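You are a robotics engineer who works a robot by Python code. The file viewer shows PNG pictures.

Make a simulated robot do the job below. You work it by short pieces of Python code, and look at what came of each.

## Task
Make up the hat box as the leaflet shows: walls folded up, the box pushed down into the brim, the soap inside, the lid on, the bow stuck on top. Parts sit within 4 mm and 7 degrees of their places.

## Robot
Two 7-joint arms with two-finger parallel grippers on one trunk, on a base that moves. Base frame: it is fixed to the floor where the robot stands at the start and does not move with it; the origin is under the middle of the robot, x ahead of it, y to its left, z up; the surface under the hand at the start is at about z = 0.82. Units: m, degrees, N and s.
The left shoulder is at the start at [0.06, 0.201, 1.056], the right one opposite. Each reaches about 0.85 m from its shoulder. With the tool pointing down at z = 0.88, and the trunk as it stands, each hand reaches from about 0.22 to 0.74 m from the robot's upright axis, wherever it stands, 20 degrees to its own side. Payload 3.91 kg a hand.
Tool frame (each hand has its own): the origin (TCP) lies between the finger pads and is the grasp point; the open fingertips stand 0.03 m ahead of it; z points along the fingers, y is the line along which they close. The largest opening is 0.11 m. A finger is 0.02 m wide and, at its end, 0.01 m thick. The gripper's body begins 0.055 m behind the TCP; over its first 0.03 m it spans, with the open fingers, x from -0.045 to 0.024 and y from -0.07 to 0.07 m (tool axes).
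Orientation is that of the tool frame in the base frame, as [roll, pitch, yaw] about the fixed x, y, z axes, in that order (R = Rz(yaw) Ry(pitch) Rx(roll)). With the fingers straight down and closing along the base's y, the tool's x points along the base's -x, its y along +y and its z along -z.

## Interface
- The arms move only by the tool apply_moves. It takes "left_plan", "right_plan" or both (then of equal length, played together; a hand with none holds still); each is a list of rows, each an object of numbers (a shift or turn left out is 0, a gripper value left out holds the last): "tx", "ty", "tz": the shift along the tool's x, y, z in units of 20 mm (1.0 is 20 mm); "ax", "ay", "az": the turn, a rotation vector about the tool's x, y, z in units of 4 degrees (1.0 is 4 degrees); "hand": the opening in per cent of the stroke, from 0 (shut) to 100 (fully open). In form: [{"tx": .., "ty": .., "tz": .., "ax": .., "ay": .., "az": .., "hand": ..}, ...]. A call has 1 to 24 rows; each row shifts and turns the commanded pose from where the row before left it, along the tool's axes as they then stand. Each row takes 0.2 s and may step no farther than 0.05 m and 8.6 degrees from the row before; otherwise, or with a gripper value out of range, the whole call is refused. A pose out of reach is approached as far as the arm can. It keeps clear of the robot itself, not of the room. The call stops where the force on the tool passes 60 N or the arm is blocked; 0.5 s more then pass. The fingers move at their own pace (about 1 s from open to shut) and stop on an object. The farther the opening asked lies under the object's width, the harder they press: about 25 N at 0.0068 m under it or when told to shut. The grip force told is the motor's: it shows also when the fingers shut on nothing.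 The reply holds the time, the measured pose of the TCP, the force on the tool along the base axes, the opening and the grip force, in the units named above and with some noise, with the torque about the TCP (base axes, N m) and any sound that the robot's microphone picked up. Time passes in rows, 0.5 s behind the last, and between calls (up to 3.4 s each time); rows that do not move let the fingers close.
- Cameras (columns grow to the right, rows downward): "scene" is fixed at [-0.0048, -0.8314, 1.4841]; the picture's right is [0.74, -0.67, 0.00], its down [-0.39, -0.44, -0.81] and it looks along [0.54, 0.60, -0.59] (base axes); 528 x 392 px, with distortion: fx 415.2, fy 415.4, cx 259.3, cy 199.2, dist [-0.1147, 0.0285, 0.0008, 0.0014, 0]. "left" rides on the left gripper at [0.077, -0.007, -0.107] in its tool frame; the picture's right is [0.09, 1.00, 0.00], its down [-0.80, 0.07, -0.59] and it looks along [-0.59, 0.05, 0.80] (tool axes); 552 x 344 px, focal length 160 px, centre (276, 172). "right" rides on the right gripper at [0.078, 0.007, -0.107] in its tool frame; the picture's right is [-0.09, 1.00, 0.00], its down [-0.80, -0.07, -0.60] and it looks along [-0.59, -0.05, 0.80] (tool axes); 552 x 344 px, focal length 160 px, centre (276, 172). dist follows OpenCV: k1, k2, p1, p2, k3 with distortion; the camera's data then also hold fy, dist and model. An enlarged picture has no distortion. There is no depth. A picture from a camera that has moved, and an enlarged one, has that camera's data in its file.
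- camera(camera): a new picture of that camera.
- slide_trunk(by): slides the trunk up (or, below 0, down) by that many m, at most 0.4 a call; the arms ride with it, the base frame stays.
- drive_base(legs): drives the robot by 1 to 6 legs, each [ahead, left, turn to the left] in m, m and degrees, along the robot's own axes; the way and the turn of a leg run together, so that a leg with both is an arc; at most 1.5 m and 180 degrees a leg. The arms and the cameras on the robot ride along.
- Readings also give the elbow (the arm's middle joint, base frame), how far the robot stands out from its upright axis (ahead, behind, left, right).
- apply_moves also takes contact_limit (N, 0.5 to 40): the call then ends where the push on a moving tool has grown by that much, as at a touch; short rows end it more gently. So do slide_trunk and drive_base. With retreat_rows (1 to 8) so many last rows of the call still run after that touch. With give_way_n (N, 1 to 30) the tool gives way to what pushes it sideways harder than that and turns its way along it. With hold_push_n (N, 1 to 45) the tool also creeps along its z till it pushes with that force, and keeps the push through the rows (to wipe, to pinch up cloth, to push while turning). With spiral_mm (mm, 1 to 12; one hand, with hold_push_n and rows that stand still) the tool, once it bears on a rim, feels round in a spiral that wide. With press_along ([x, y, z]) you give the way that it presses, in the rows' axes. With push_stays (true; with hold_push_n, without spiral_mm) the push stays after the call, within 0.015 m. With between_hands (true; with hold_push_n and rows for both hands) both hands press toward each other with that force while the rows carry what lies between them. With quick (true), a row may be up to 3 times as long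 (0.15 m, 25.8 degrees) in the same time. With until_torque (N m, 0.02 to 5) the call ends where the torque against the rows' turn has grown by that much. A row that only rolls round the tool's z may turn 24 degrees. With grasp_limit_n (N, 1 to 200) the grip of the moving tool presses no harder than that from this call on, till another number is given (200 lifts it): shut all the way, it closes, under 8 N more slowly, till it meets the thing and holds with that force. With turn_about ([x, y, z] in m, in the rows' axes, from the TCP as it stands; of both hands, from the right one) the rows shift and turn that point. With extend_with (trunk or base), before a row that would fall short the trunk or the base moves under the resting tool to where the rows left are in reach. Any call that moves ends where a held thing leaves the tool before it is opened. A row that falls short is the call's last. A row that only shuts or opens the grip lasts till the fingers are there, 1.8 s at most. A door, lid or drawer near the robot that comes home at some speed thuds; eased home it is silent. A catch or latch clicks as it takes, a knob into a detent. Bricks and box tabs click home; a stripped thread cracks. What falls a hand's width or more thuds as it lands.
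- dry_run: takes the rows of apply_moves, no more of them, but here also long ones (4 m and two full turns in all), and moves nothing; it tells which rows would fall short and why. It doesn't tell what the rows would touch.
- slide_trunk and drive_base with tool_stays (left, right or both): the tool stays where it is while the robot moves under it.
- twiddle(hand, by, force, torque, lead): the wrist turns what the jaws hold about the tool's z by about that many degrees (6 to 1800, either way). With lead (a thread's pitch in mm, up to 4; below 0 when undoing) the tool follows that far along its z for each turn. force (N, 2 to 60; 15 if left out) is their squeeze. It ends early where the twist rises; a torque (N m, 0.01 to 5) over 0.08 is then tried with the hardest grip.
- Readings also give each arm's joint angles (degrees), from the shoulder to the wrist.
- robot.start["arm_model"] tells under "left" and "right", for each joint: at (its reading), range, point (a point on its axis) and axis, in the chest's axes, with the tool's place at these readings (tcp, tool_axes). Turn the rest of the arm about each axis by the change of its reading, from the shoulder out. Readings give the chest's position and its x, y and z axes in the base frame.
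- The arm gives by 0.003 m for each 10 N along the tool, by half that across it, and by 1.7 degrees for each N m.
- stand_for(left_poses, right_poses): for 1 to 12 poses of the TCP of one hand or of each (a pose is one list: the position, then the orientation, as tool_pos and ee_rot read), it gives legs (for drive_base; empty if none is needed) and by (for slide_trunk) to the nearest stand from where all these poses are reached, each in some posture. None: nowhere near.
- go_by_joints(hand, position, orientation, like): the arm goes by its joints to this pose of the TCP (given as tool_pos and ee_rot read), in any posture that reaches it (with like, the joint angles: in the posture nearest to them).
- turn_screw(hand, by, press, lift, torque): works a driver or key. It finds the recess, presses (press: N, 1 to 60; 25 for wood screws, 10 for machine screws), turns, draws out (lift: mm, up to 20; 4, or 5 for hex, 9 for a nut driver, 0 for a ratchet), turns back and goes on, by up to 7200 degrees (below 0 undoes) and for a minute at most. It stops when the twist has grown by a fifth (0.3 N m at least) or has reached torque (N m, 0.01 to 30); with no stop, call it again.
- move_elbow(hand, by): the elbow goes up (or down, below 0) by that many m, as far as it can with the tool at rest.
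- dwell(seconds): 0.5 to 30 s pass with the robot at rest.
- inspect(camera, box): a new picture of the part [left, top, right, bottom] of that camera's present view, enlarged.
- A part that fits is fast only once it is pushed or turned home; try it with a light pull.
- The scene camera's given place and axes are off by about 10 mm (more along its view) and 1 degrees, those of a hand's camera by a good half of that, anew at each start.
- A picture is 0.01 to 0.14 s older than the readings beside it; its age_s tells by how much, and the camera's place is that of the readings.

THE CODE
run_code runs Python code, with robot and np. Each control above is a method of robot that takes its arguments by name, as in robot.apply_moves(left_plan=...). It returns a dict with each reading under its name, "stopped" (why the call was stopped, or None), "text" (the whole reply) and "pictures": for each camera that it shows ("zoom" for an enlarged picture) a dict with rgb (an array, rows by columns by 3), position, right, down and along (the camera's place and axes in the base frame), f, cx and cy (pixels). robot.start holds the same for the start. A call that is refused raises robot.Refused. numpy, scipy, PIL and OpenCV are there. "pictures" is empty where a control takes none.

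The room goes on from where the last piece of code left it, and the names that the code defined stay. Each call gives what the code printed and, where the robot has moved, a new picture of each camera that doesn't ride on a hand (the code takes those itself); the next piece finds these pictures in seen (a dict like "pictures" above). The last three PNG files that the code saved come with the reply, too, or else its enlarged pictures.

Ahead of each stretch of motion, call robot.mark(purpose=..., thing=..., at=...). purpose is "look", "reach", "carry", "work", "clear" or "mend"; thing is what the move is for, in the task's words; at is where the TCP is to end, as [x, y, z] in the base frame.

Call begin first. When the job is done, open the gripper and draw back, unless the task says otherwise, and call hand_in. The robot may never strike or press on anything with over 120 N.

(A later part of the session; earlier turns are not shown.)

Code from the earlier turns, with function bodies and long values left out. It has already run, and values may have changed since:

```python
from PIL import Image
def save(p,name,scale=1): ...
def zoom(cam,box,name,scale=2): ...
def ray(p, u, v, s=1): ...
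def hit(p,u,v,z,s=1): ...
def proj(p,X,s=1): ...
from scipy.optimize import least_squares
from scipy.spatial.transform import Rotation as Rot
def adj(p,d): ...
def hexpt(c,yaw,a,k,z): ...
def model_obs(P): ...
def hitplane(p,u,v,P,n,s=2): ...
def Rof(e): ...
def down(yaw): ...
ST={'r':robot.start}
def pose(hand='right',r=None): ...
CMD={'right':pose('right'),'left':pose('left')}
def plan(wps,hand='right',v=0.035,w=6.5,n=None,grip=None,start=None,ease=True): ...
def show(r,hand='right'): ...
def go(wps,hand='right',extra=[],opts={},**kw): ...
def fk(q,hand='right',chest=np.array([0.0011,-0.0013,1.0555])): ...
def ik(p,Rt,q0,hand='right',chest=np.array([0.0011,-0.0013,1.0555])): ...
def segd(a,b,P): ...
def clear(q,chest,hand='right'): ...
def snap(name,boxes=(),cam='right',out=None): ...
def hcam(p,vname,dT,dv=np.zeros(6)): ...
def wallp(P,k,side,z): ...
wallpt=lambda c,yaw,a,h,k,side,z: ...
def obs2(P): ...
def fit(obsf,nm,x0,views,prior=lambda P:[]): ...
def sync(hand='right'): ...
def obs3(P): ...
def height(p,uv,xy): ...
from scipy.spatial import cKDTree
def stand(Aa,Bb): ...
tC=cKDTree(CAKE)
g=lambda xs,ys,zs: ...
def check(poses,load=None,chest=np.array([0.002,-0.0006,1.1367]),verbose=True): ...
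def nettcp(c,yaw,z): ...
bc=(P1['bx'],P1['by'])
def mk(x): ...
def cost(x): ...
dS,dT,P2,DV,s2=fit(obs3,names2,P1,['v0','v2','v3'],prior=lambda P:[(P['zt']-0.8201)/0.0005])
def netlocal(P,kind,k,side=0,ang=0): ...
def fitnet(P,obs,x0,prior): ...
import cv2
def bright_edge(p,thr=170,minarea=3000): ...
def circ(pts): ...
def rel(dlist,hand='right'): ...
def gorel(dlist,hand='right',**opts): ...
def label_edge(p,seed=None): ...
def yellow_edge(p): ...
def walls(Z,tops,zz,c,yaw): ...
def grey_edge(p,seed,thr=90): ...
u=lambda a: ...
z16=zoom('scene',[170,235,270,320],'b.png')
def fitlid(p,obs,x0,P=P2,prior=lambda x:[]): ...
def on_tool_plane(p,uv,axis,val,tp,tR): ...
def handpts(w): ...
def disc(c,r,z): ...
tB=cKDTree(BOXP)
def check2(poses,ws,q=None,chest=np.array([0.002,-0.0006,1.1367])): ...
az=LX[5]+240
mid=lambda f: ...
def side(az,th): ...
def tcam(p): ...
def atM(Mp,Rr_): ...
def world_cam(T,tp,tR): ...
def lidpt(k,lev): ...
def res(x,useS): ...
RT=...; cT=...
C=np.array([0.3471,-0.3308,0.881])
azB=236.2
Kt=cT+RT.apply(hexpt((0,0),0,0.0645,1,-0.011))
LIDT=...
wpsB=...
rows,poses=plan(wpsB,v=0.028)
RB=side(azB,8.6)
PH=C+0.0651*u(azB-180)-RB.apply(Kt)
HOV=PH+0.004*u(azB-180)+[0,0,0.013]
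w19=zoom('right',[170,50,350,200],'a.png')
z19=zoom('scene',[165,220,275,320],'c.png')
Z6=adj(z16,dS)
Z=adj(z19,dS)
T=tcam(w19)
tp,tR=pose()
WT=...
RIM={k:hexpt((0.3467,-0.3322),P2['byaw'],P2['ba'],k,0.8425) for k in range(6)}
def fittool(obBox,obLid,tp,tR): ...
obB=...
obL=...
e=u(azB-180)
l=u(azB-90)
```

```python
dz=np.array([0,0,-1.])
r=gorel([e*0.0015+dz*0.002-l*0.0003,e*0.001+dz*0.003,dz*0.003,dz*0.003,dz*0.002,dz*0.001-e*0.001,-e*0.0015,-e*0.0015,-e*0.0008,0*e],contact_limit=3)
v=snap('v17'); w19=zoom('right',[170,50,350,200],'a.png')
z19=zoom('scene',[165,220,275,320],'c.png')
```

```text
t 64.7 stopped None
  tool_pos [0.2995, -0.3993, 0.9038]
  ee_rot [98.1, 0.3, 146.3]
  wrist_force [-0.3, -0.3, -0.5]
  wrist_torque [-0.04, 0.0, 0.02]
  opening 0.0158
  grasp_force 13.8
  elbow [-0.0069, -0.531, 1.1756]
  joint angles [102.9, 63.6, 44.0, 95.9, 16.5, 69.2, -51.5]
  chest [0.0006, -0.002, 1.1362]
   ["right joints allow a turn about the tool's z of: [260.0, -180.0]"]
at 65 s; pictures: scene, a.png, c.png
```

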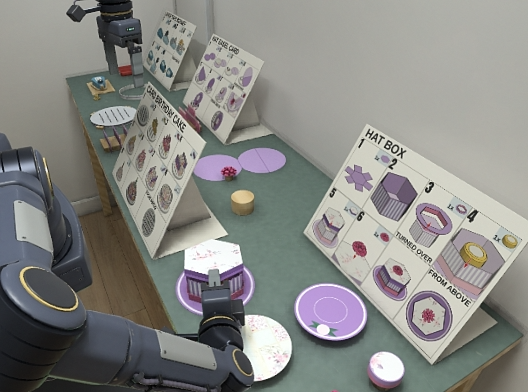

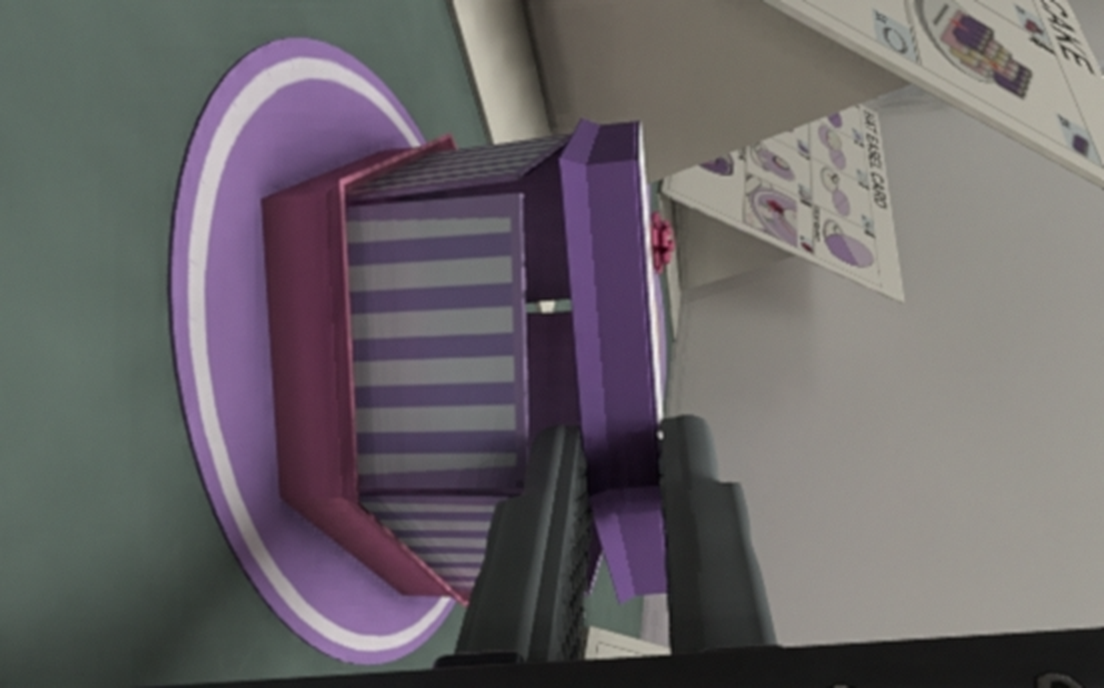

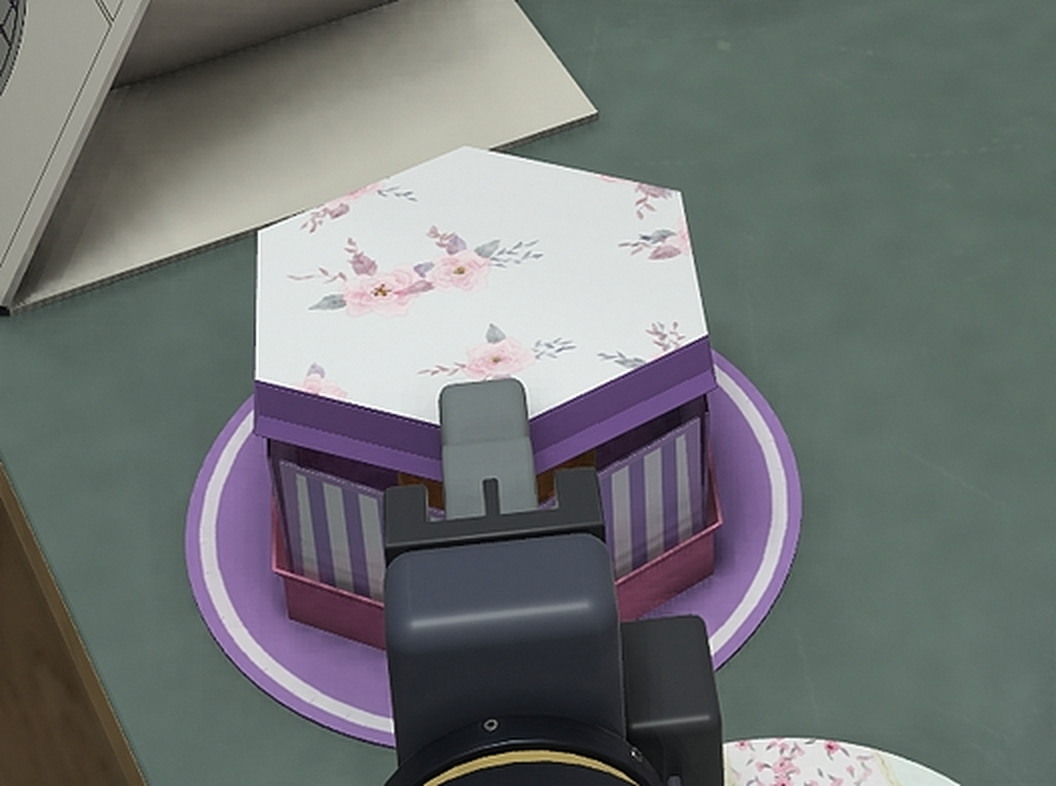

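```python
Z=adj(z19,dS); T=tcam(w19); tp,tR=pose()
obB=[(T,RIM[3],(342,180)),(T,RIM[4],(359,503)),(T,RIM[2],(452,137)),(T,WT['w2a'],(521,194)),(T,WT['w1b'],(519,180))]
obL=[(Z,1,0,(465,146)),(Z,0,0,(681,191)),(Z,5,0,(709,334)),(Z,3,0,(256,379)),(Z,2,0,(257,231)),(Z,3,1,(253,433)),(Z,5,1,(719,387))]
fittool(obB,[],tp,tR); fittool([],obL,tp,tR); pF,RF=fittool(obB,obL,tp,tR)
w20=zoom('right',[225,62,317,119],'a.png')
```

```text
d [-0.0007 -0.0016  0.0022 -0.0017  0.0066  0.0034] rms 1.02 
  knee [0.0637 0.001  0.0009] far [ 0.0662  0.001  -0.0044] near [-0.0679  0.0003  0.0145] left [0.0324 0.0595 0.0002] right [ 0.033  -0.0579  0.0004]
d [ 0.0002 -0.0012  0.0023  0.0017  0.0097  0.002 ] rms 0.45 
  knee [0.0645 0.0003 0.0012] far [ 0.067   0.0003 -0.0041] near [-0.0671 -0.0002  0.0147] left [0.0333 0.0589 0.0008] right [ 0.0337 -0.0585  0.0004]
d [ 0.0006 -0.0005  0.0014  0.0006  0.009   0.0022] rms 1.01 
  knee [0.0654 0.0004 0.0002] far [ 0.0679  0.0004 -0.0051] near [-0.0663 -0.0001  0.0138] left [ 0.0341  0.0589 -0.0002] right [ 0.0346 -0.0584 -0.0005]
at 65 s; pictures: a.png
```

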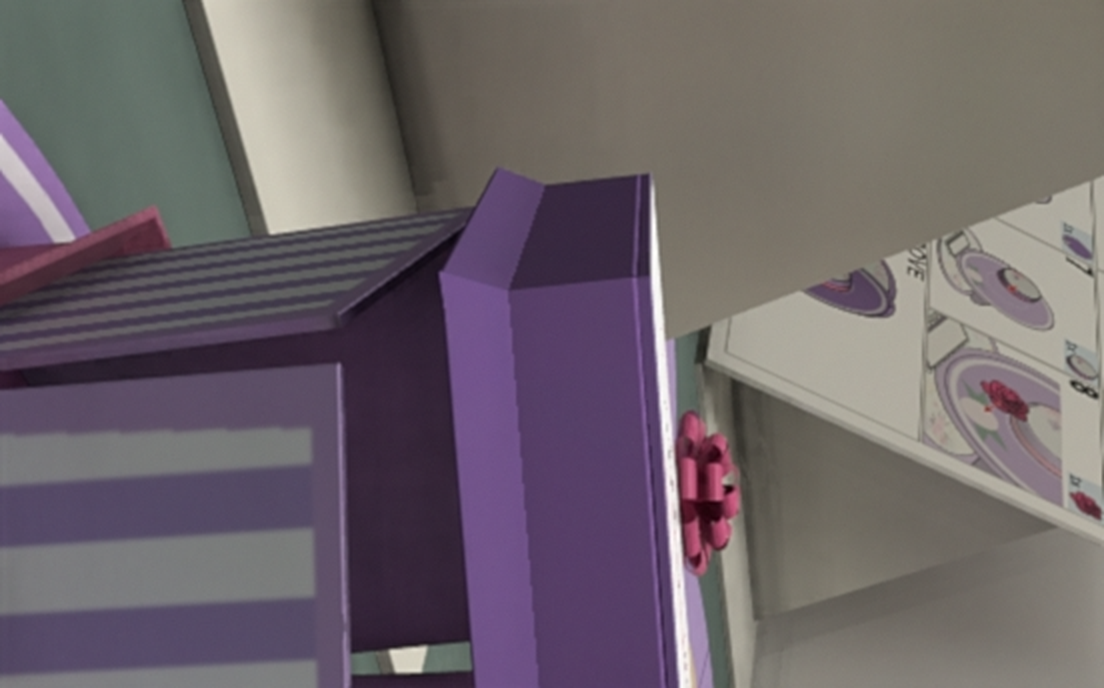

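```python
p,R=CMD['right']; M=p+R.apply([0,0,0.03]); RV=down(206.2)
mid2=lambda f:Rot.from_rotvec((RV*R.inv()).as_rotvec()*f)*R
st=(p-e*0.02+[0,0,0.001],R)
wpsC=[atM(M-e*0.032+[0,0,0.018],mid2(0.14)),atM(M-e*0.02+[0,0,0.034],mid2(0.5)),atM(np.r_[C[:2],0.928]-e*0.018,mid2(0.88)),atM(np.r_[C[:2],0.912],RV)]
rows,poses=plan(wpsC,start=st,v=0.025,w=7.2,grip=(55,5)); print(len(rows),max(np.linalg.norm([r_['ax'],r_['ay'],r_['az']])*4 for r_ in rows))
tB=cKDTree(np.r_[disc(C,0.068,0.895),disc(C,0.068,0.88),disc(bc,0.068,0.843)])
check2(poses,[0.022]*6+[0.06]*30)
print(robot.dry_run(right_plan=rel([-e*0.02+[0,0,0.001]])+rows)['text'])
```

```text
16 6.896012983963901
pos | hat cake table discs box | fore-cake fore-hat
[ 0.289 -0.418  0.911] [0.283 0.199 0.045 0.016 0.01  0.386 0.341] [103.  61.  44.  93.  15.  72. -51.] 0.0 [-0.01 -0.53  1.19]
[ 0.287 -0.423  0.92 ] [0.284 0.204 0.059 0.029 0.018 0.391 0.343] [103.  58.  44.  94.  13.  72. -51.] 0.0 [-0.   -0.52  1.21]
[ 0.286 -0.425  0.93 ] [0.285 0.205 0.074 0.044 0.024 0.391 0.345] [102.  54.  45.  95.  10.  71. -52.] 0.0 [ 0.   -0.52  1.23]
[ 0.287 -0.424  0.937] [0.286 0.204 0.084 0.058 0.026 0.385 0.349] [101.  49.  45.  97.   8.  69. -52.] 0.0 [ 0.01 -0.51  1.26]
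[ 0.29  -0.422  0.945] [0.288 0.201 0.09  0.069 0.029 0.375 0.352] [ 99.  45.  46.  99.   5.  67. -53.] 0.0 [ 0.02 -0.51  1.28]
[ 0.293 -0.418  0.951] [0.289 0.196 0.095 0.074 0.031 0.361 0.354] [ 97.  42.  46. 101.   2.  64. -52.] 0.0 [ 0.03 -0.5   1.3 ]
[ 0.297 -0.414  0.955] [0.283 0.179 0.084 0.059 0.03  0.345 0.355] [ 95.  38.  46. 103.  -1.  61. -52.] 0.0 [ 0.04 -0.49  1.32]
[ 0.301 -0.409  0.956] [0.28  0.172 0.087 0.061 0.03  0.326 0.355] [ 93.  35.  46. 105.  -4.  58. -51.] 0.0 [ 0.05 -0.48  1.33]
[ 0.306 -0.402  0.957] [0.276 0.164 0.089 0.064 0.027 0.302 0.355] [ 89.  32.  46. 108.  -8.  54. -49.] 0.0 [ 0.06 -0.47  1.35]
[ 0.313 -0.392  0.957] [0.272 0.153 0.091 0.069 0.024 0.274 0.354] [ 85.  29.  45. 111. -12.  50. -46.] 0.0 [ 0.07 -0.46  1.36]
[ 0.32  -0.38   0.957] [0.267 0.141 0.093 0.076 0.022 0.244 0.353] [ 79.  27.  43. 114. -17.  46. -41.] 0.0 [ 0.09 -0.44  1.37]
[ 0.327 -0.367  0.957] [0.262 0.128 0.096 0.085 0.021 0.213 0.351] [ 72.  25.  41. 116. -24.  43. -34.] 0.0 [ 0.1  -0.43  1.38]
[ 0.335 -0.354  0.958] [0.258 0.117 0.1   0.094 0.025 0.182 0.351] [ 65.  24.  38. 119. -32.  41. -25.] 0.0 [ 0.12 -0.42  1.39]
[ 0.341 -0.343  0.954] [0.252 0.1   0.1   0.102 0.025 0.151 0.349] [ 56.  24.  34. 121. -42.  40. -16.] 0.0 [ 0.14 -0.41  1.39]
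[ 0.345 -0.334  0.946] [0.246 0.086 0.094 0.105 0.02  0.128 0.344] [ 50.  25.  31. 122. -50.  40.  -7.] 0.0 [ 0.15 -0.41  1.39]
[ 0.347 -0.331  0.942] [0.244 0.079 0.092 0.106 0.017 0.118 0.343] [ 47.  26.  30. 122. -53.  40.  -4.] 0.0 [ 0.16 -0.41  1.39]
every row is in reach
at 65 s; pictures: scene
```

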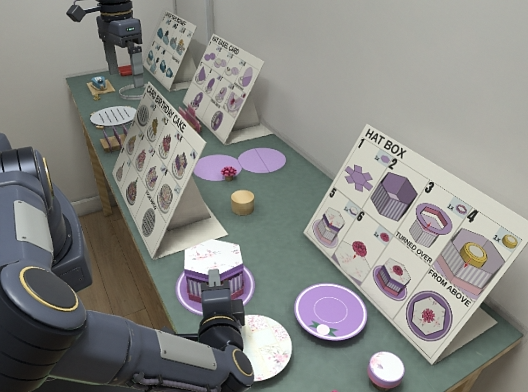

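```python
robot.mark(purpose='clear',thing='lid',at=[float(a) for a in st[0].round(4)])
rows=rel([[0,0,0.001]])+[dict(hand=19.5)]+rel([-e*0.004,-e*0.008,-e*0.008])
r=robot.apply_moves(right_plan=rows); ST['r']=r; CMD['right']=st; show(r)
v=snap('v18'); w19=zoom('right',[170,50,350,200],'a.png')
z19=zoom('scene',[165,220,275,320],'c.png')
```

```text
t 66.5 stopped None
  tool_pos [0.2886, -0.4169, 0.9046]
  ee_rot [98.1, 0.2, 146.3]
  wrist_force [0.7, -0.1, 0.5]
  wrist_torque [0.0, 0.02, -0.01]
  opening 0.0215
  grasp_force 0.1
  elbow [-0.0133, -0.5307, 1.1768]
  joint angles [103.8, 63.2, 43.5, 93.2, 16.0, 72.7, -51.3]
  chest [0.0006, -0.0021, 1.1362]
   ["right joints allow a turn about the tool's z of: [260.0, -170.0]"]
at 67 s; pictures: scene, a.png, c.png
```

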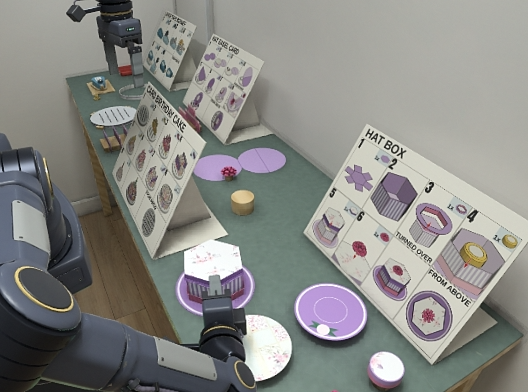

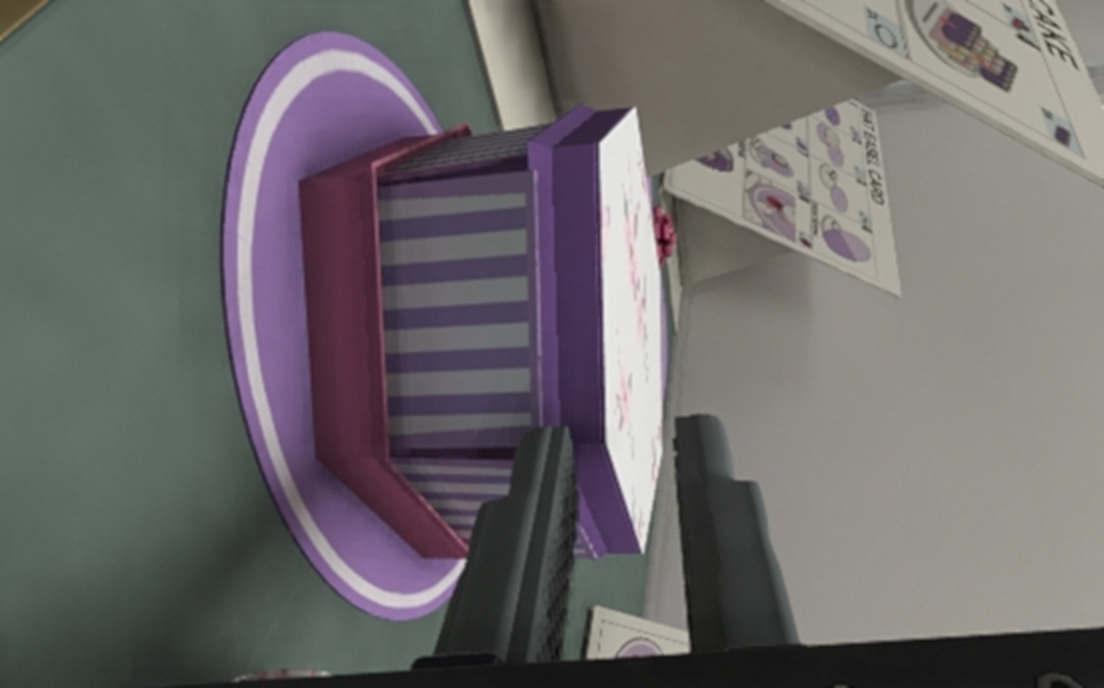

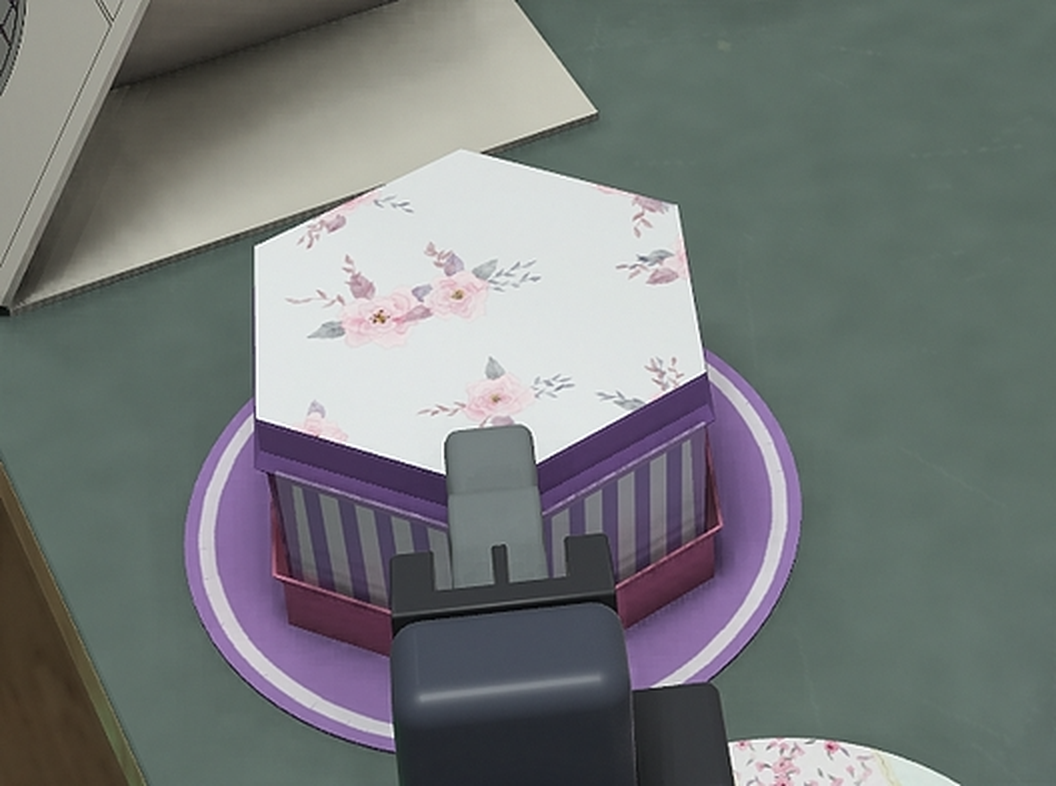

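```python
w21=zoom('right',[220,60,330,160],'a.png'); w22=zoom('right',[235,130,327,187],'b.png')
z20=zoom('scene',[178,250,256,308],'c.png')
```

```text
at 67 s; pictures: a.png, b.png, c.png
```

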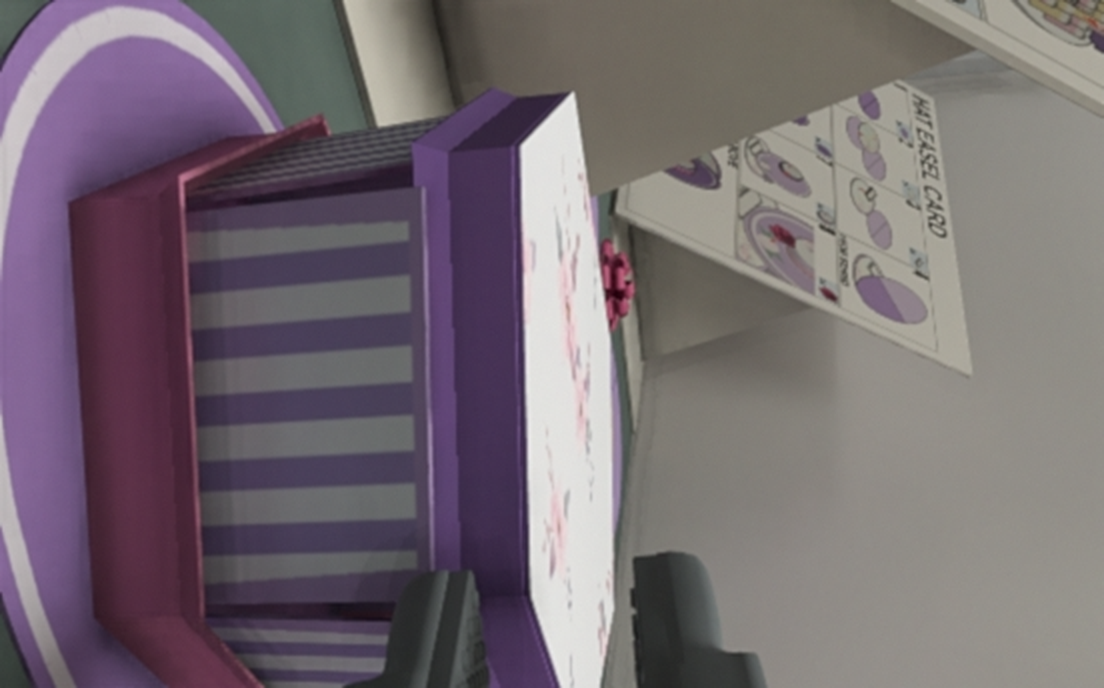

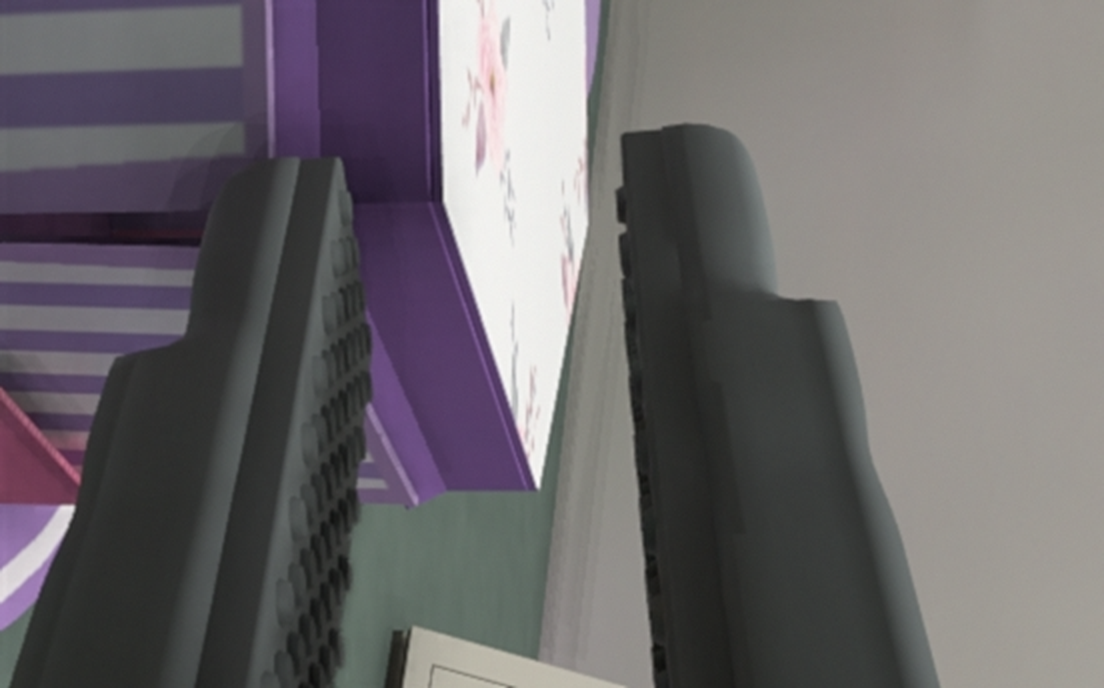

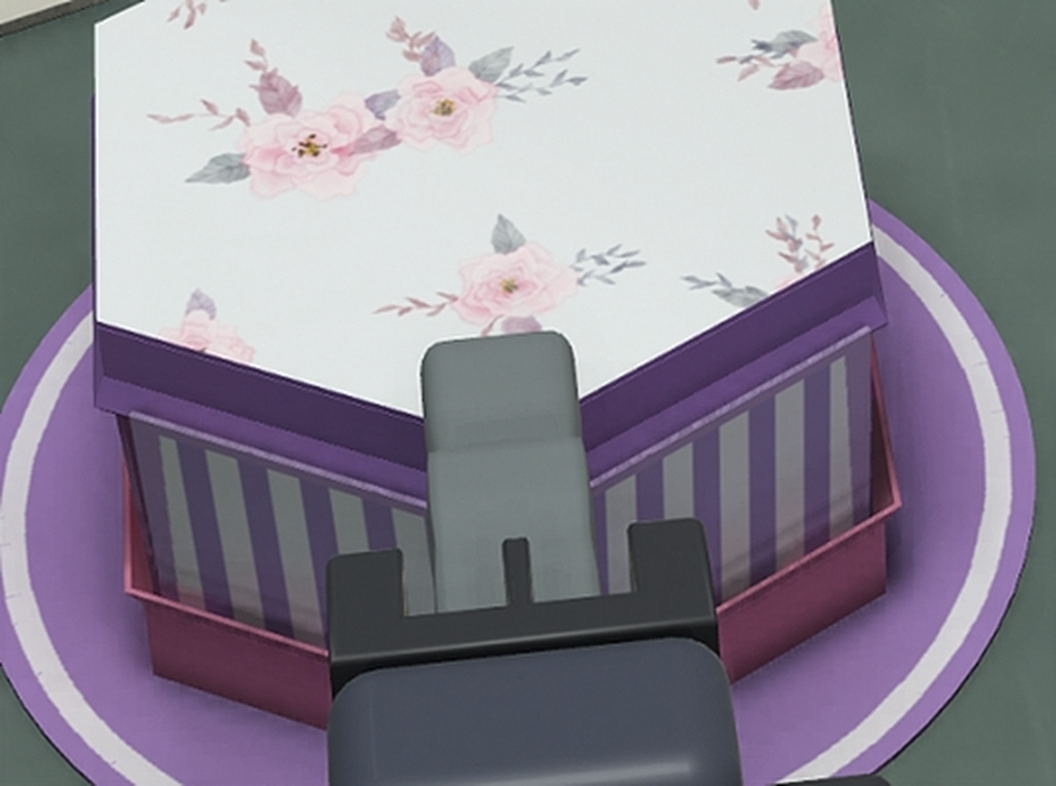

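```python
Z=adj(z19,dS); Z2=adj(z20,dS); T1=tcam(w21); T2=tcam(w22); T=tcam(w19); tp,tR=pose()
def wallend(k,sd,ap,c,yaw,z):
    t=yaw+60*k+30; return np.r_[c,z]+u(t)*ap+u(t+90)*0.0302*(2*sd-1)
def res(x):
    R=Rot.from_rotvec(x[3:6])*tR; p=tp+x[:3]; b=x[6:8]; by=x[8]; Lc=x[9:12]; LR=Rot.from_euler('xyz',x[12:15],degrees=True); out=[]
    def h(T,X,uv,s=1.5): out.extend((proj(T,R.inv().apply(X-p),2)-uv)/s)
    def sc(Z,X,uv,s=1): out.extend((proj(Z,X,2)-uv)/s)
    rim=lambda k:hexpt(b,by,P2['ba'],k,0.8425); LP=lambda k,l_:Lc+LR.apply(lidpt(k,l_))
    sc(Z2,rim(3),(126,592));sc(Z2,rim(5),(902,505)); h(T1,rim(3),(180,180));h(T1,rim(4),(205,622));h(T1,rim(2),(325,116))
    for k,l_,uv in[(1,0,(461,149)),(0,0,(678,205)),(2,0,(254,246))]: sc(Z,LP(k,l_),uv)
    for k,l_,uv in[(3,0,(97,320)),(5,0,(873,239)),(3,1,(94,408)),(5,1,(887,324))]: sc(Z2,LP(k,l_),uv)
    for k,l_,uv in[(3,0,(521,146)),(2,0,(573,92)),(3,1,(413,143)),(2,1,(493,89)),(4,0,(528,596))]: h(T1,LP(k,l_),uv)
    h(T2,LP(4,0),(442,203),2);h(T2,LP(5,0),(539,490),2)
    w2=wallend(2,0,x[15],b,by+60,x[17]); w3=wallend(3,1,x[16],b,by+60,x[17])
    sc(Z2,w2,(131,412));h(T1,w2,(424,188));sc(Z2,w3,(868,328));h(T2,w3,(415,502),2)
    return np.r_[out,x[:3]/0.003,x[3:6]/0.01]
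s_=least_squares(res,np.r_[np.zeros(6),0.346,-0.333,-3.8,0.347,-0.331,0.894,0,0,-3.8,0.058,0.058,0.881],x_scale='jac'); x=s_.x
print('rms',np.sqrt(np.mean(s_.fun**2)),'tool d',x[:6],'\nbrim',x[6:9],'lid',x[9:15],'walls',x[15:])
Bc=np.r_[x[6:8],0.881]; LR=Rot.from_euler('xyz',x[12:15],degrees=True); f=lambda X:np.round([(X-Bc)@e,(X-Bc)@l,X[2]-0.881],4)
print('lid centre',f(x[9:12]),[ (k,f(x[9:12]+LR.apply(lidpt(k,1)))) for k in range(6)])
print('wall ends at the near corner',f(wallend(2,1,x[15],x[6:8],x[8]+60,x[17])),f(wallend(3,0,x[16],x[6:8],x[8]+60,x[17])))
pF=tp+x[:3]; RF=Rot.from_rotvec(x[3:6])*tR; print('lower pad tip',f(pF+RF.apply([0,-0.01075,0.031])),'upper',f(pF+RF.apply([0,0.01075,0.031])))
```

```text
rms 0.7665431777428348 tool d [ 0.0008  0.0004  0.0014 -0.0024  0.0086  0.002 ] 
brim [ 0.3458 -0.3331 -3.3913] lid [ 0.3466 -0.3295  0.894  -1.1611  0.781  -3.4044] walls [0.0568 0.056  0.8806]
lid centre [0.0035 0.0013 0.013 ] [(0, array([ 0.0374, -0.0571, -0.0039])), (1, array([ 0.0708,  0.0018, -0.0046])), (2, array([ 0.0366,  0.0602, -0.0037])), (3, array([-0.0312,  0.0598, -0.002 ])), (4, array([-0.0646,  0.0008, -0.0013])), (5, array([-0.0303, -0.0576, -0.0022]))]
wall ends at the near corner [-0.0643  0.0018 -0.0004] [-0.0636 -0.0023 -0.0004]
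lower pad tip [-0.0716  0.0006  0.0098] upper [-0.0684  0.0006  0.0311]
at 67 s; pictures: none, as the robot has not moved
```

```python
LIDW=(x[9:12].copy(),LR); BRIM=(x[6:8].copy(),x[8]); DTOOL=x[:3].copy()
a1=u(116.6); a2=u(26.6); VX=LIDW[0]+LR.apply(lidpt(2,1)); print('vertex',VX,(VX-Bc)@a1,(VX-Bc)@a2)
RP=side(206.6,1.2); PP=Bc+0.0735*a1+((VX-Bc)@a2+0.013-0.03)*a2; PP[2]=VX[2]+0.0085; print(PP)
p,R=CMD['right']
wps=[(p-e*0.008+l*0.02,side(230,8)),(PP+a1*0.012-a2*0.07+[0,0,0.006],side(212,3)),(PP+a1*0.012-a2*0.02,RP),(PP+a1*0.01,RP),(PP,RP)]
rows,poses=plan(wps,v=0.025,w=6); check2(poses,[0.026]*30)
print(robot.dry_run(right_plan=rows)['text'])
zq=zoom('scene',[0,120,240,340],'a.png')
```

```text
vertex [ 0.3161 -0.2692  0.8773] 0.07043382448559173 0.002039934098580567
[ 0.2995 -0.2741  0.8858]
pos | hat cake table discs box | fore-cake fore-hat
[ 0.282 -0.414  0.906] [0.29  0.198 0.038 0.009 0.012 0.382 0.356] [106.  63.  44.  95.  17.  71. -52.] 0.0 [-0.02 -0.53  1.18]
[ 0.268 -0.41   0.906] [0.302 0.198 0.038 0.008 0.017 0.381 0.381] [110.  63.  44.  99.  18.  68. -55.] 0.0 [-0.04 -0.52  1.18]
[ 0.258 -0.398  0.905] [0.314 0.19  0.036 0.014 0.016 0.371 0.405] [114.  64.  44. 103.  20.  65. -58.] 0.0 [-0.06 -0.51  1.18]
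[ 0.248 -0.376  0.903] [0.326 0.174 0.033 0.029 0.012 0.353 0.428] [118.  65.  44. 109.  21.  60. -62.] 0.0 [-0.08 -0.5   1.18]
[ 0.24  -0.349  0.9  ] [0.338 0.152 0.029 0.05  0.011 0.332 0.45 ] [122.  67.  43. 114.  22.  55. -66.] 0.0 [-0.11 -0.49  1.17]
[ 0.235 -0.323  0.896] [0.348 0.13  0.024 0.075 0.017 0.311 0.468] [126.  71.  42. 119.  22.  50. -70.] 0.0 [-0.12 -0.48  1.15]
[ 0.232 -0.301  0.893] [0.354 0.112 0.02  0.096 0.025 0.294 0.481] [129.  74.  41. 122.  22.  46. -74.] 0.0 [-0.14 -0.47  1.13]
[ 0.237 -0.288  0.89 ] [0.351 0.098 0.016 0.108 0.026 0.278 0.486] [129.  77.  39. 124.  25.  44. -80.] 0.0 [-0.15 -0.47  1.12]
[ 0.26  -0.278  0.887] [0.329 0.079 0.012 0.108 0.013 0.251 0.471] [129.  83.  41. 125.  27.  38. -83.] 0.0 [-0.15 -0.46  1.09]
[ 0.284 -0.269  0.886] [0.308 0.063 0.011 0.107 0.007 0.227 0.452] [127.  87.  43. 126.  29.  32. -84.] 0.0 [-0.14 -0.46  1.06]
[ 0.297 -0.266  0.886] [0.296 0.057 0.011 0.103 0.004 0.217 0.44 ] [125.  89.  44. 126.  30.  30. -84.] 0.0 [-0.13 -0.46  1.05]
[ 0.299 -0.274  0.886] [0.292 0.064 0.011 0.095 0.003 0.22  0.436] [124.  88.  45. 125.  30.  31. -83.] 0.0 [-0.13 -0.47  1.05]
right hand would fall short: row 10, 11 (row 10: the arm would meet the robot's body; short by 0.005 m and 0.0 degrees; another posture of the arm reaches the last pose; with extend_with the robot looks for a place from which the rows are in reach)
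at 67 s; pictures: scene, a.png
```

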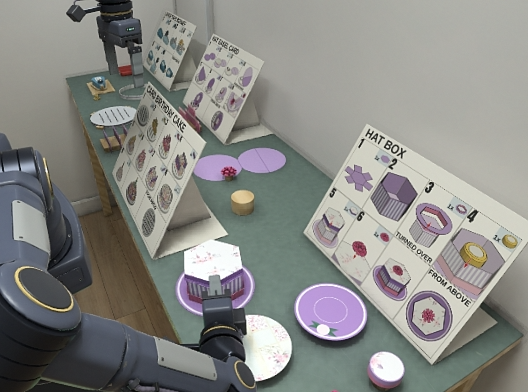

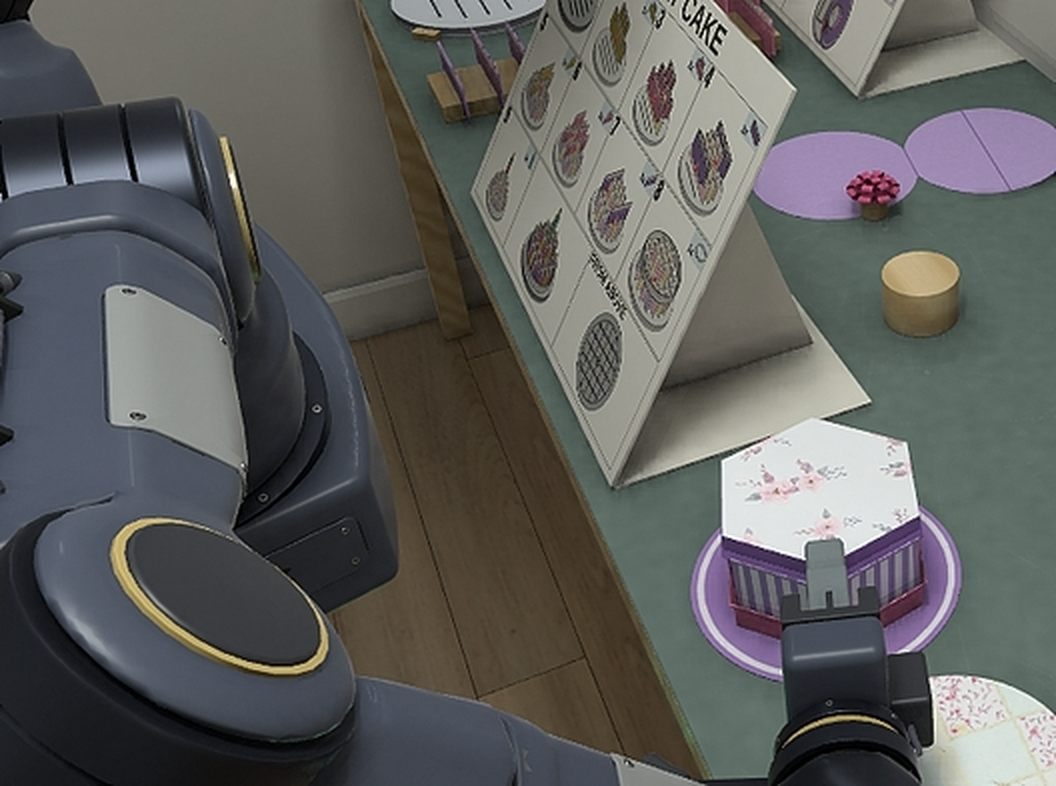

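```python
bxp=lambda ap,z:np.array([np.r_[BRIM[0],z]+hexpt((0,0),BRIM[1],ap/0.866,k,0)*(1-f)+f*hexpt((0,0),BRIM[1],ap/0.866,k+1,0) for k in range(6) for f in np.linspace(0,1,30)])
tB=cKDTree(np.r_[np.concatenate([bxp(0.0573,z) for z in np.linspace(0.845,0.88,12)]),bxp(0.0586,0.8425),bxp(0.056,0.83),disc(LIDW[0],0.066,0.894)])
def pinchpose(azp,dep=0.007,back=0.011):
    Rp=side(azp,1.2); fw=u(azp-180); lf=u(azp-90)
    P=VX+lf*(0.01-dep)+fw*(back-0.03); P[2]=VX[2]+0.0085; return P,Rp,fw,lf
for azp in(208,211,214):
    PP,RP,fw,lf=pinchpose(azp)
    wps=[(p-e*0.002+[0,0,0.022],side(234,8)),(PP-fw*0.015-lf*0.045+[0,0,0.058],side(222,5)),(PP+lf*0.011-fw*0.004+[0,0,0.038],side(azp+1,2)),(PP+lf*0.011,RP),(PP,RP)]
    rows,poses=plan(wps,v=0.025,w=6); print(azp,PP,robot.dry_run(right_plan=rows)['text'][:150])
    if azp==211: check2(poses,[0.026]*30)
    Hh=PP+RP.apply(handpts(0.026)); Hh=Hh[RP.inv().apply(Hh-PP)[:,2]<-0.05]; print('housing to box',tB.query(Hh)[0].min())
```

```text
208 [ 0.2979 -0.2755  0.8858] right hand would fall short: row 10 (row 10: the arm would meet the robot's body; short by 0.014 m and 0.0 degrees; another posture of the arm reaches
housing to box 0.01725288210113772
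211 [ 0.2982 -0.2765  0.8858] every row is in reach
pos | hat cake table discs box | fore-cake fore-hat
[ 0.289 -0.416  0.917] [0.286 0.198 0.049 0.019 0.012 0.384 0.347] [105.  62.  44.  95.  17.  72. -51.] 0.0 [-0.01 -0.53  1.19]
[ 0.289 -0.416  0.929] [0.289 0.199 0.061 0.031 0.014 0.384 0.357] [106.  60.  45.  97.  19.  71. -51.] 0.0 [-0.02 -0.52  1.2 ]
[ 0.293 -0.404  0.935] [0.289 0.186 0.067 0.037 0.015 0.37  0.365] [108.  60.  46. 101.  21.  67. -52.] 0.0 [-0.03 -0.52  1.2 ]
[ 0.299 -0.38   0.94 ] [0.289 0.162 0.071 0.041 0.017 0.344 0.373] [110.  60.  48. 107.  23.  61. -54.] 0.0 [-0.04 -0.52  1.2 ]
[ 0.305 -0.351  0.943] [0.289 0.133 0.073 0.049 0.019 0.314 0.382] [111.  61.  49. 114.  26.  54. -58.] 0.0 [-0.05 -0.52  1.19]
[ 0.308 -0.325  0.944] [0.291 0.109 0.073 0.061 0.019 0.287 0.393] [113.  64.  50. 119.  28.  47. -62.] 0.0 [-0.06 -0.51  1.18]
[ 0.304 -0.301  0.941] [0.298 0.088 0.069 0.079 0.014 0.266 0.411] [117.  69.  51. 125.  30.  40. -67.] 0.0 [-0.08 -0.51  1.16]
[ 0.293 -0.278  0.933] [0.309 0.069 0.059 0.096 0.01  0.249 0.434] [122.  75.  49. 129.  29.  34. -73.] 0.0 [-0.11 -0.49  1.12]
[ 0.289 -0.269  0.921] [0.311 0.061 0.047 0.103 0.006 0.239 0.442] [124.  80.  47. 129.  28.  32. -77.] 0.0 [-0.12 -0.48  1.1 ]
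[ 0.291 -0.267  0.893] [0.304 0.059 0.018 0.097 0.009 0.228 0.436] [123.  85.  44. 125.  27.  33. -79.] 0.0 [-0.12 -0.48  1.07]
[ 0.294 -0.269  0.886] [0.299 0.06  0.011 0.094 0.006 0.225 0.432] [122.  86.  44. 124.  27.  33. -79.] 0.0 [-0.12 -0.48  1.06]
[ 0.298 -0.276  0.886] [0.293 0.066 0.011 0.085 0.001 0.228 0.426] [122.  85.  45. 123.  27.  34. -78.] 0.0 [-0.11 -0.48  1.07]
housing to box 0.013911329181365622
214 [ 0.2986 -0.2774  0.8858] every row is in reach
housing to box 0.01138917256786041
at 67 s; pictures: scene
```

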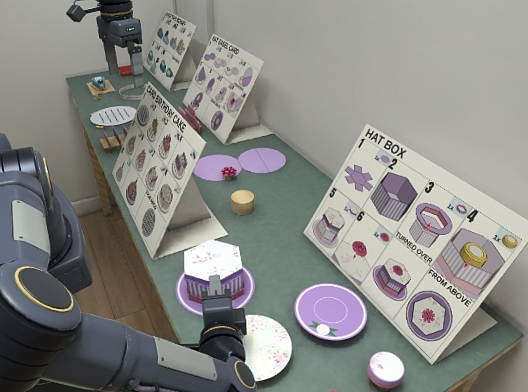

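```python
azp=213; PP,RP,fw,lf=pinchpose(azp)
wps=[(p-e*0.004+[0,0,0.02],side(234,8)),(PP-fw*0.035-lf*0.05+[0,0,0.056],side(223,5)),(PP+lf*0.012-fw*0.014+[0,0,0.036],side(azp+1.5,2)),(PP+lf*0.013-fw*0.003+[0,0,0.006],RP),(PP+lf*0.012,RP)]
rows,poses=plan(wps,v=0.022,w=6); t_=robot.dry_run(right_plan=rows)['text']; print(t_); check2(poses,[0.028]*30)
if t_.startswith('every'):
    robot.mark(purpose='mend',thing='lid (its skirt fell inside the near walls)',at=[float(a) for a in PP.round(4)])
    r=go(wps,v=0.022,w=6,grip=25.5)
    v=snap('v19'); w23=zoom('right',[200,110,340,197],'a.png')
    z21=zoom('scene',[165,220,275,320],'c.png')
```

```text
every row is in reach
pos | hat cake table discs box | fore-cake fore-hat
[ 0.289 -0.417  0.915] [0.285 0.199 0.048 0.018 0.012 0.385 0.347] [105.  62.  44.  94.  17.  72. -51.] 0.0 [-0.01 -0.53  1.19]
[ 0.288 -0.418  0.927] [0.289 0.2   0.059 0.029 0.015 0.385 0.357] [106.  61.  45.  96.  19.  72. -51.] 0.0 [-0.02 -0.52  1.2 ]
[ 0.29  -0.406  0.934] [0.29  0.189 0.065 0.035 0.013 0.372 0.367] [108.  60.  46. 101.  21.  68. -52.] 0.0 [-0.03 -0.52  1.2 ]
[ 0.293 -0.383  0.938] [0.293 0.167 0.069 0.039 0.016 0.349 0.378] [111.  60.  47. 107.  23.  62. -55.] 0.0 [-0.04 -0.52  1.2 ]
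[ 0.295 -0.356  0.941] [0.296 0.142 0.071 0.048 0.017 0.322 0.39 ] [113.  61.  49. 113.  25.  56. -58.] 0.0 [-0.05 -0.51  1.2 ]
[ 0.296 -0.334  0.942] [0.299 0.121 0.071 0.058 0.018 0.301 0.401] [115.  63.  49. 118.  27.  50. -61.] 0.0 [-0.07 -0.51  1.18]
[ 0.292 -0.311  0.939] [0.306 0.101 0.066 0.074 0.014 0.281 0.416] [118.  67.  49. 123.  28.  45. -66.] 0.0 [-0.08 -0.51  1.17]
[ 0.284 -0.29   0.932] [0.315 0.083 0.059 0.087 0.008 0.265 0.432] [121.  72.  48. 127.  28.  40. -71.] 0.0 [-0.1  -0.5   1.14]
[ 0.28  -0.276  0.923] [0.319 0.071 0.049 0.097 0.007 0.253 0.442] [123.  76.  46. 128.  27.  37. -74.] 0.0 [-0.12 -0.49  1.12]
[ 0.284 -0.27   0.906] [0.313 0.063 0.032 0.096 0.009 0.24  0.439] [123.  80.  45. 126.  27.  36. -77.] 0.0 [-0.12 -0.48  1.09]
[ 0.289 -0.268  0.891] [0.306 0.059 0.016 0.094 0.01  0.231 0.433] [122.  83.  44. 124.  26.  35. -78.] 0.0 [-0.11 -0.48  1.08]
[ 0.292 -0.267  0.886] [0.302 0.058 0.011 0.093 0.009 0.227 0.429] [121.  84.  44. 123.  26.  35. -78.] 0.0 [-0.11 -0.48  1.07]
t 69.4 stopped None
  tool_pos [0.2922, -0.2683, 0.886]
  ee_rot [91.1, -0.1, 123.1]
  wrist_force [-0.1, -0.3, 0.6]
  wrist_torque [0.0, -0.02, -0.01]
  opening 0.0276
  grasp_force 0.0
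  elbow [-0.113, -0.485, 1.0685]
  joint angles [120.9, 84.1, 43.6, 123.3, 26.0, 35.1, -77.7]
  chest [0.0009, -0.0015, 1.137]
   ["right joints allow a turn about the tool's z of: [290.0, -120.0]"]
at 69 s; pictures: scene, a.png, c.png
```

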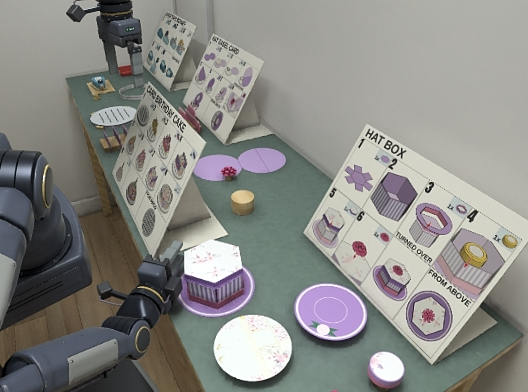

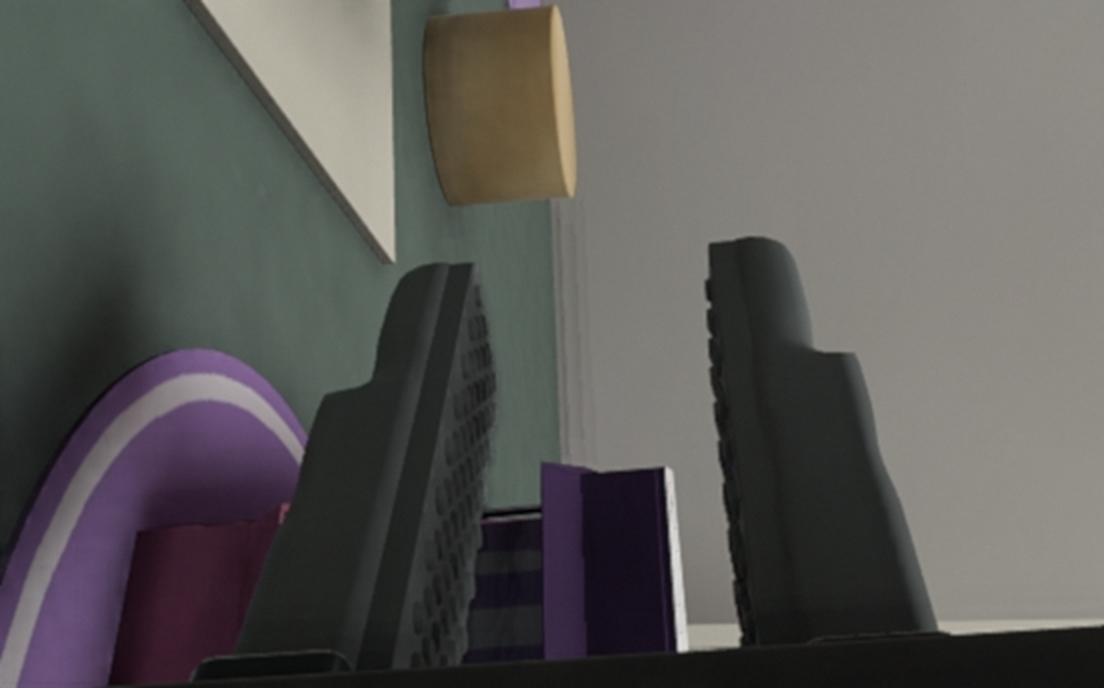

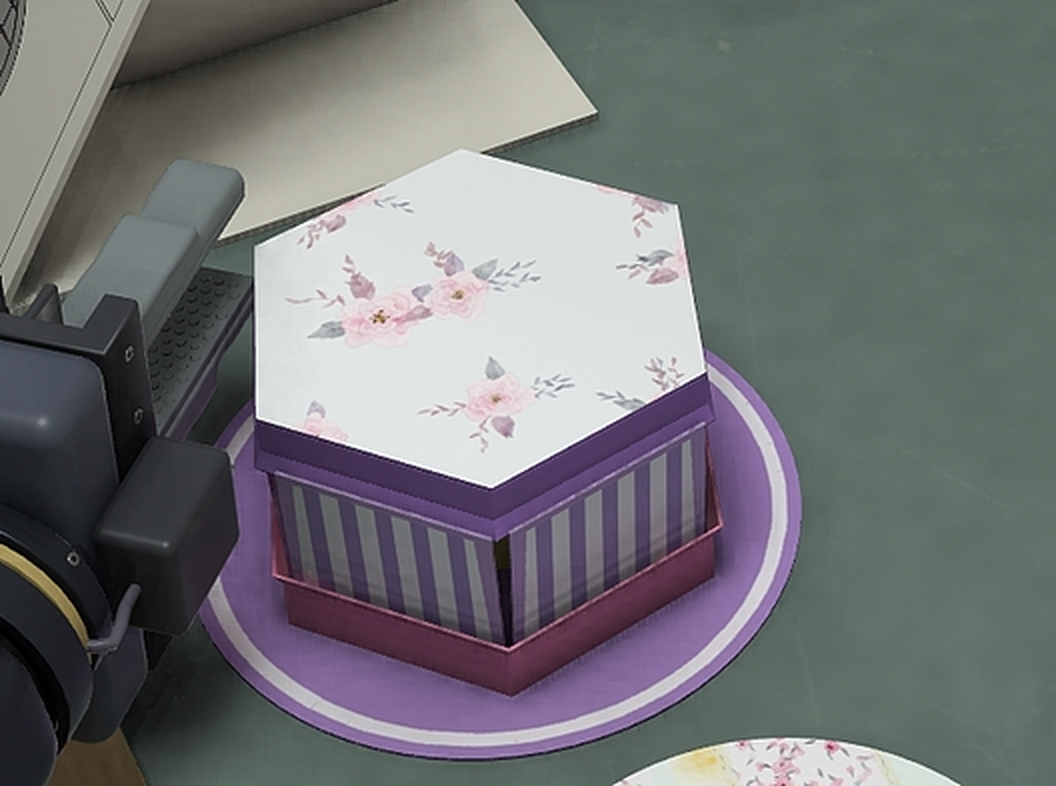

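```python
T=tcam(w23); tp,tR=pose(); z22=zoom('scene',[160,228,220,273],'c.png')
LP=lambda k,l_:LIDW[0]+LIDW[1].apply(lidpt(k,l_)); rim=lambda k:hexpt(BRIM[0],BRIM[1],P2['ba'],k,0.8425)
def res(x):
    R=Rot.from_rotvec(x[3:6])*tR; p=tp+x[:3]; out=[]
    for X,uv in[(LP(2,1),(541,462)),(LP(2,0),(667,467)),(rim(2),(283,504))]: out+=list((proj(T,R.inv().apply(X-p),2)-uv)/3)
    return np.r_[out,x[:3]/0.0015,x[3:]/0.006]
s_=least_squares(res,np.zeros(6)); print(s_.x,s_.fun[:6]); pF=tp+s_.x[:3]; RF=Rot.from_rotvec(s_.x[3:])*tR
print('flare vertex in tool',RF.inv().apply(LP(2,1)-pF),'top',RF.inv().apply(LP(2,0)-pF))
Z=adj(z22,dS); im=cv2.resize(z22['rgb'],None,fx=2,fy=2,interpolation=cv2.INTER_CUBIC)
for X in np.r_[g([-.01,.01],[-.0138,.0138],[.03,0]),g([-.0235,.022],[.0545],[-.055])]:
    uv=proj(Z,pF+RF.apply(X),2); cv2.circle(im,tuple(int(round(a)) for a in uv),3,(0,255,0),-1)
Image.fromarray(im).save('c.png')
```

```text
[-0.0002  0.0001  0.0005 -0.0003  0.0002  0.    ] [ 0.5931 -0.012  -0.2119 -0.1125 -0.3046  0.1131]
flare vertex in tool [-0.014  -0.0087  0.0198] top [-0.016   0.0072  0.0196]
at 69 s; pictures: c.png
```

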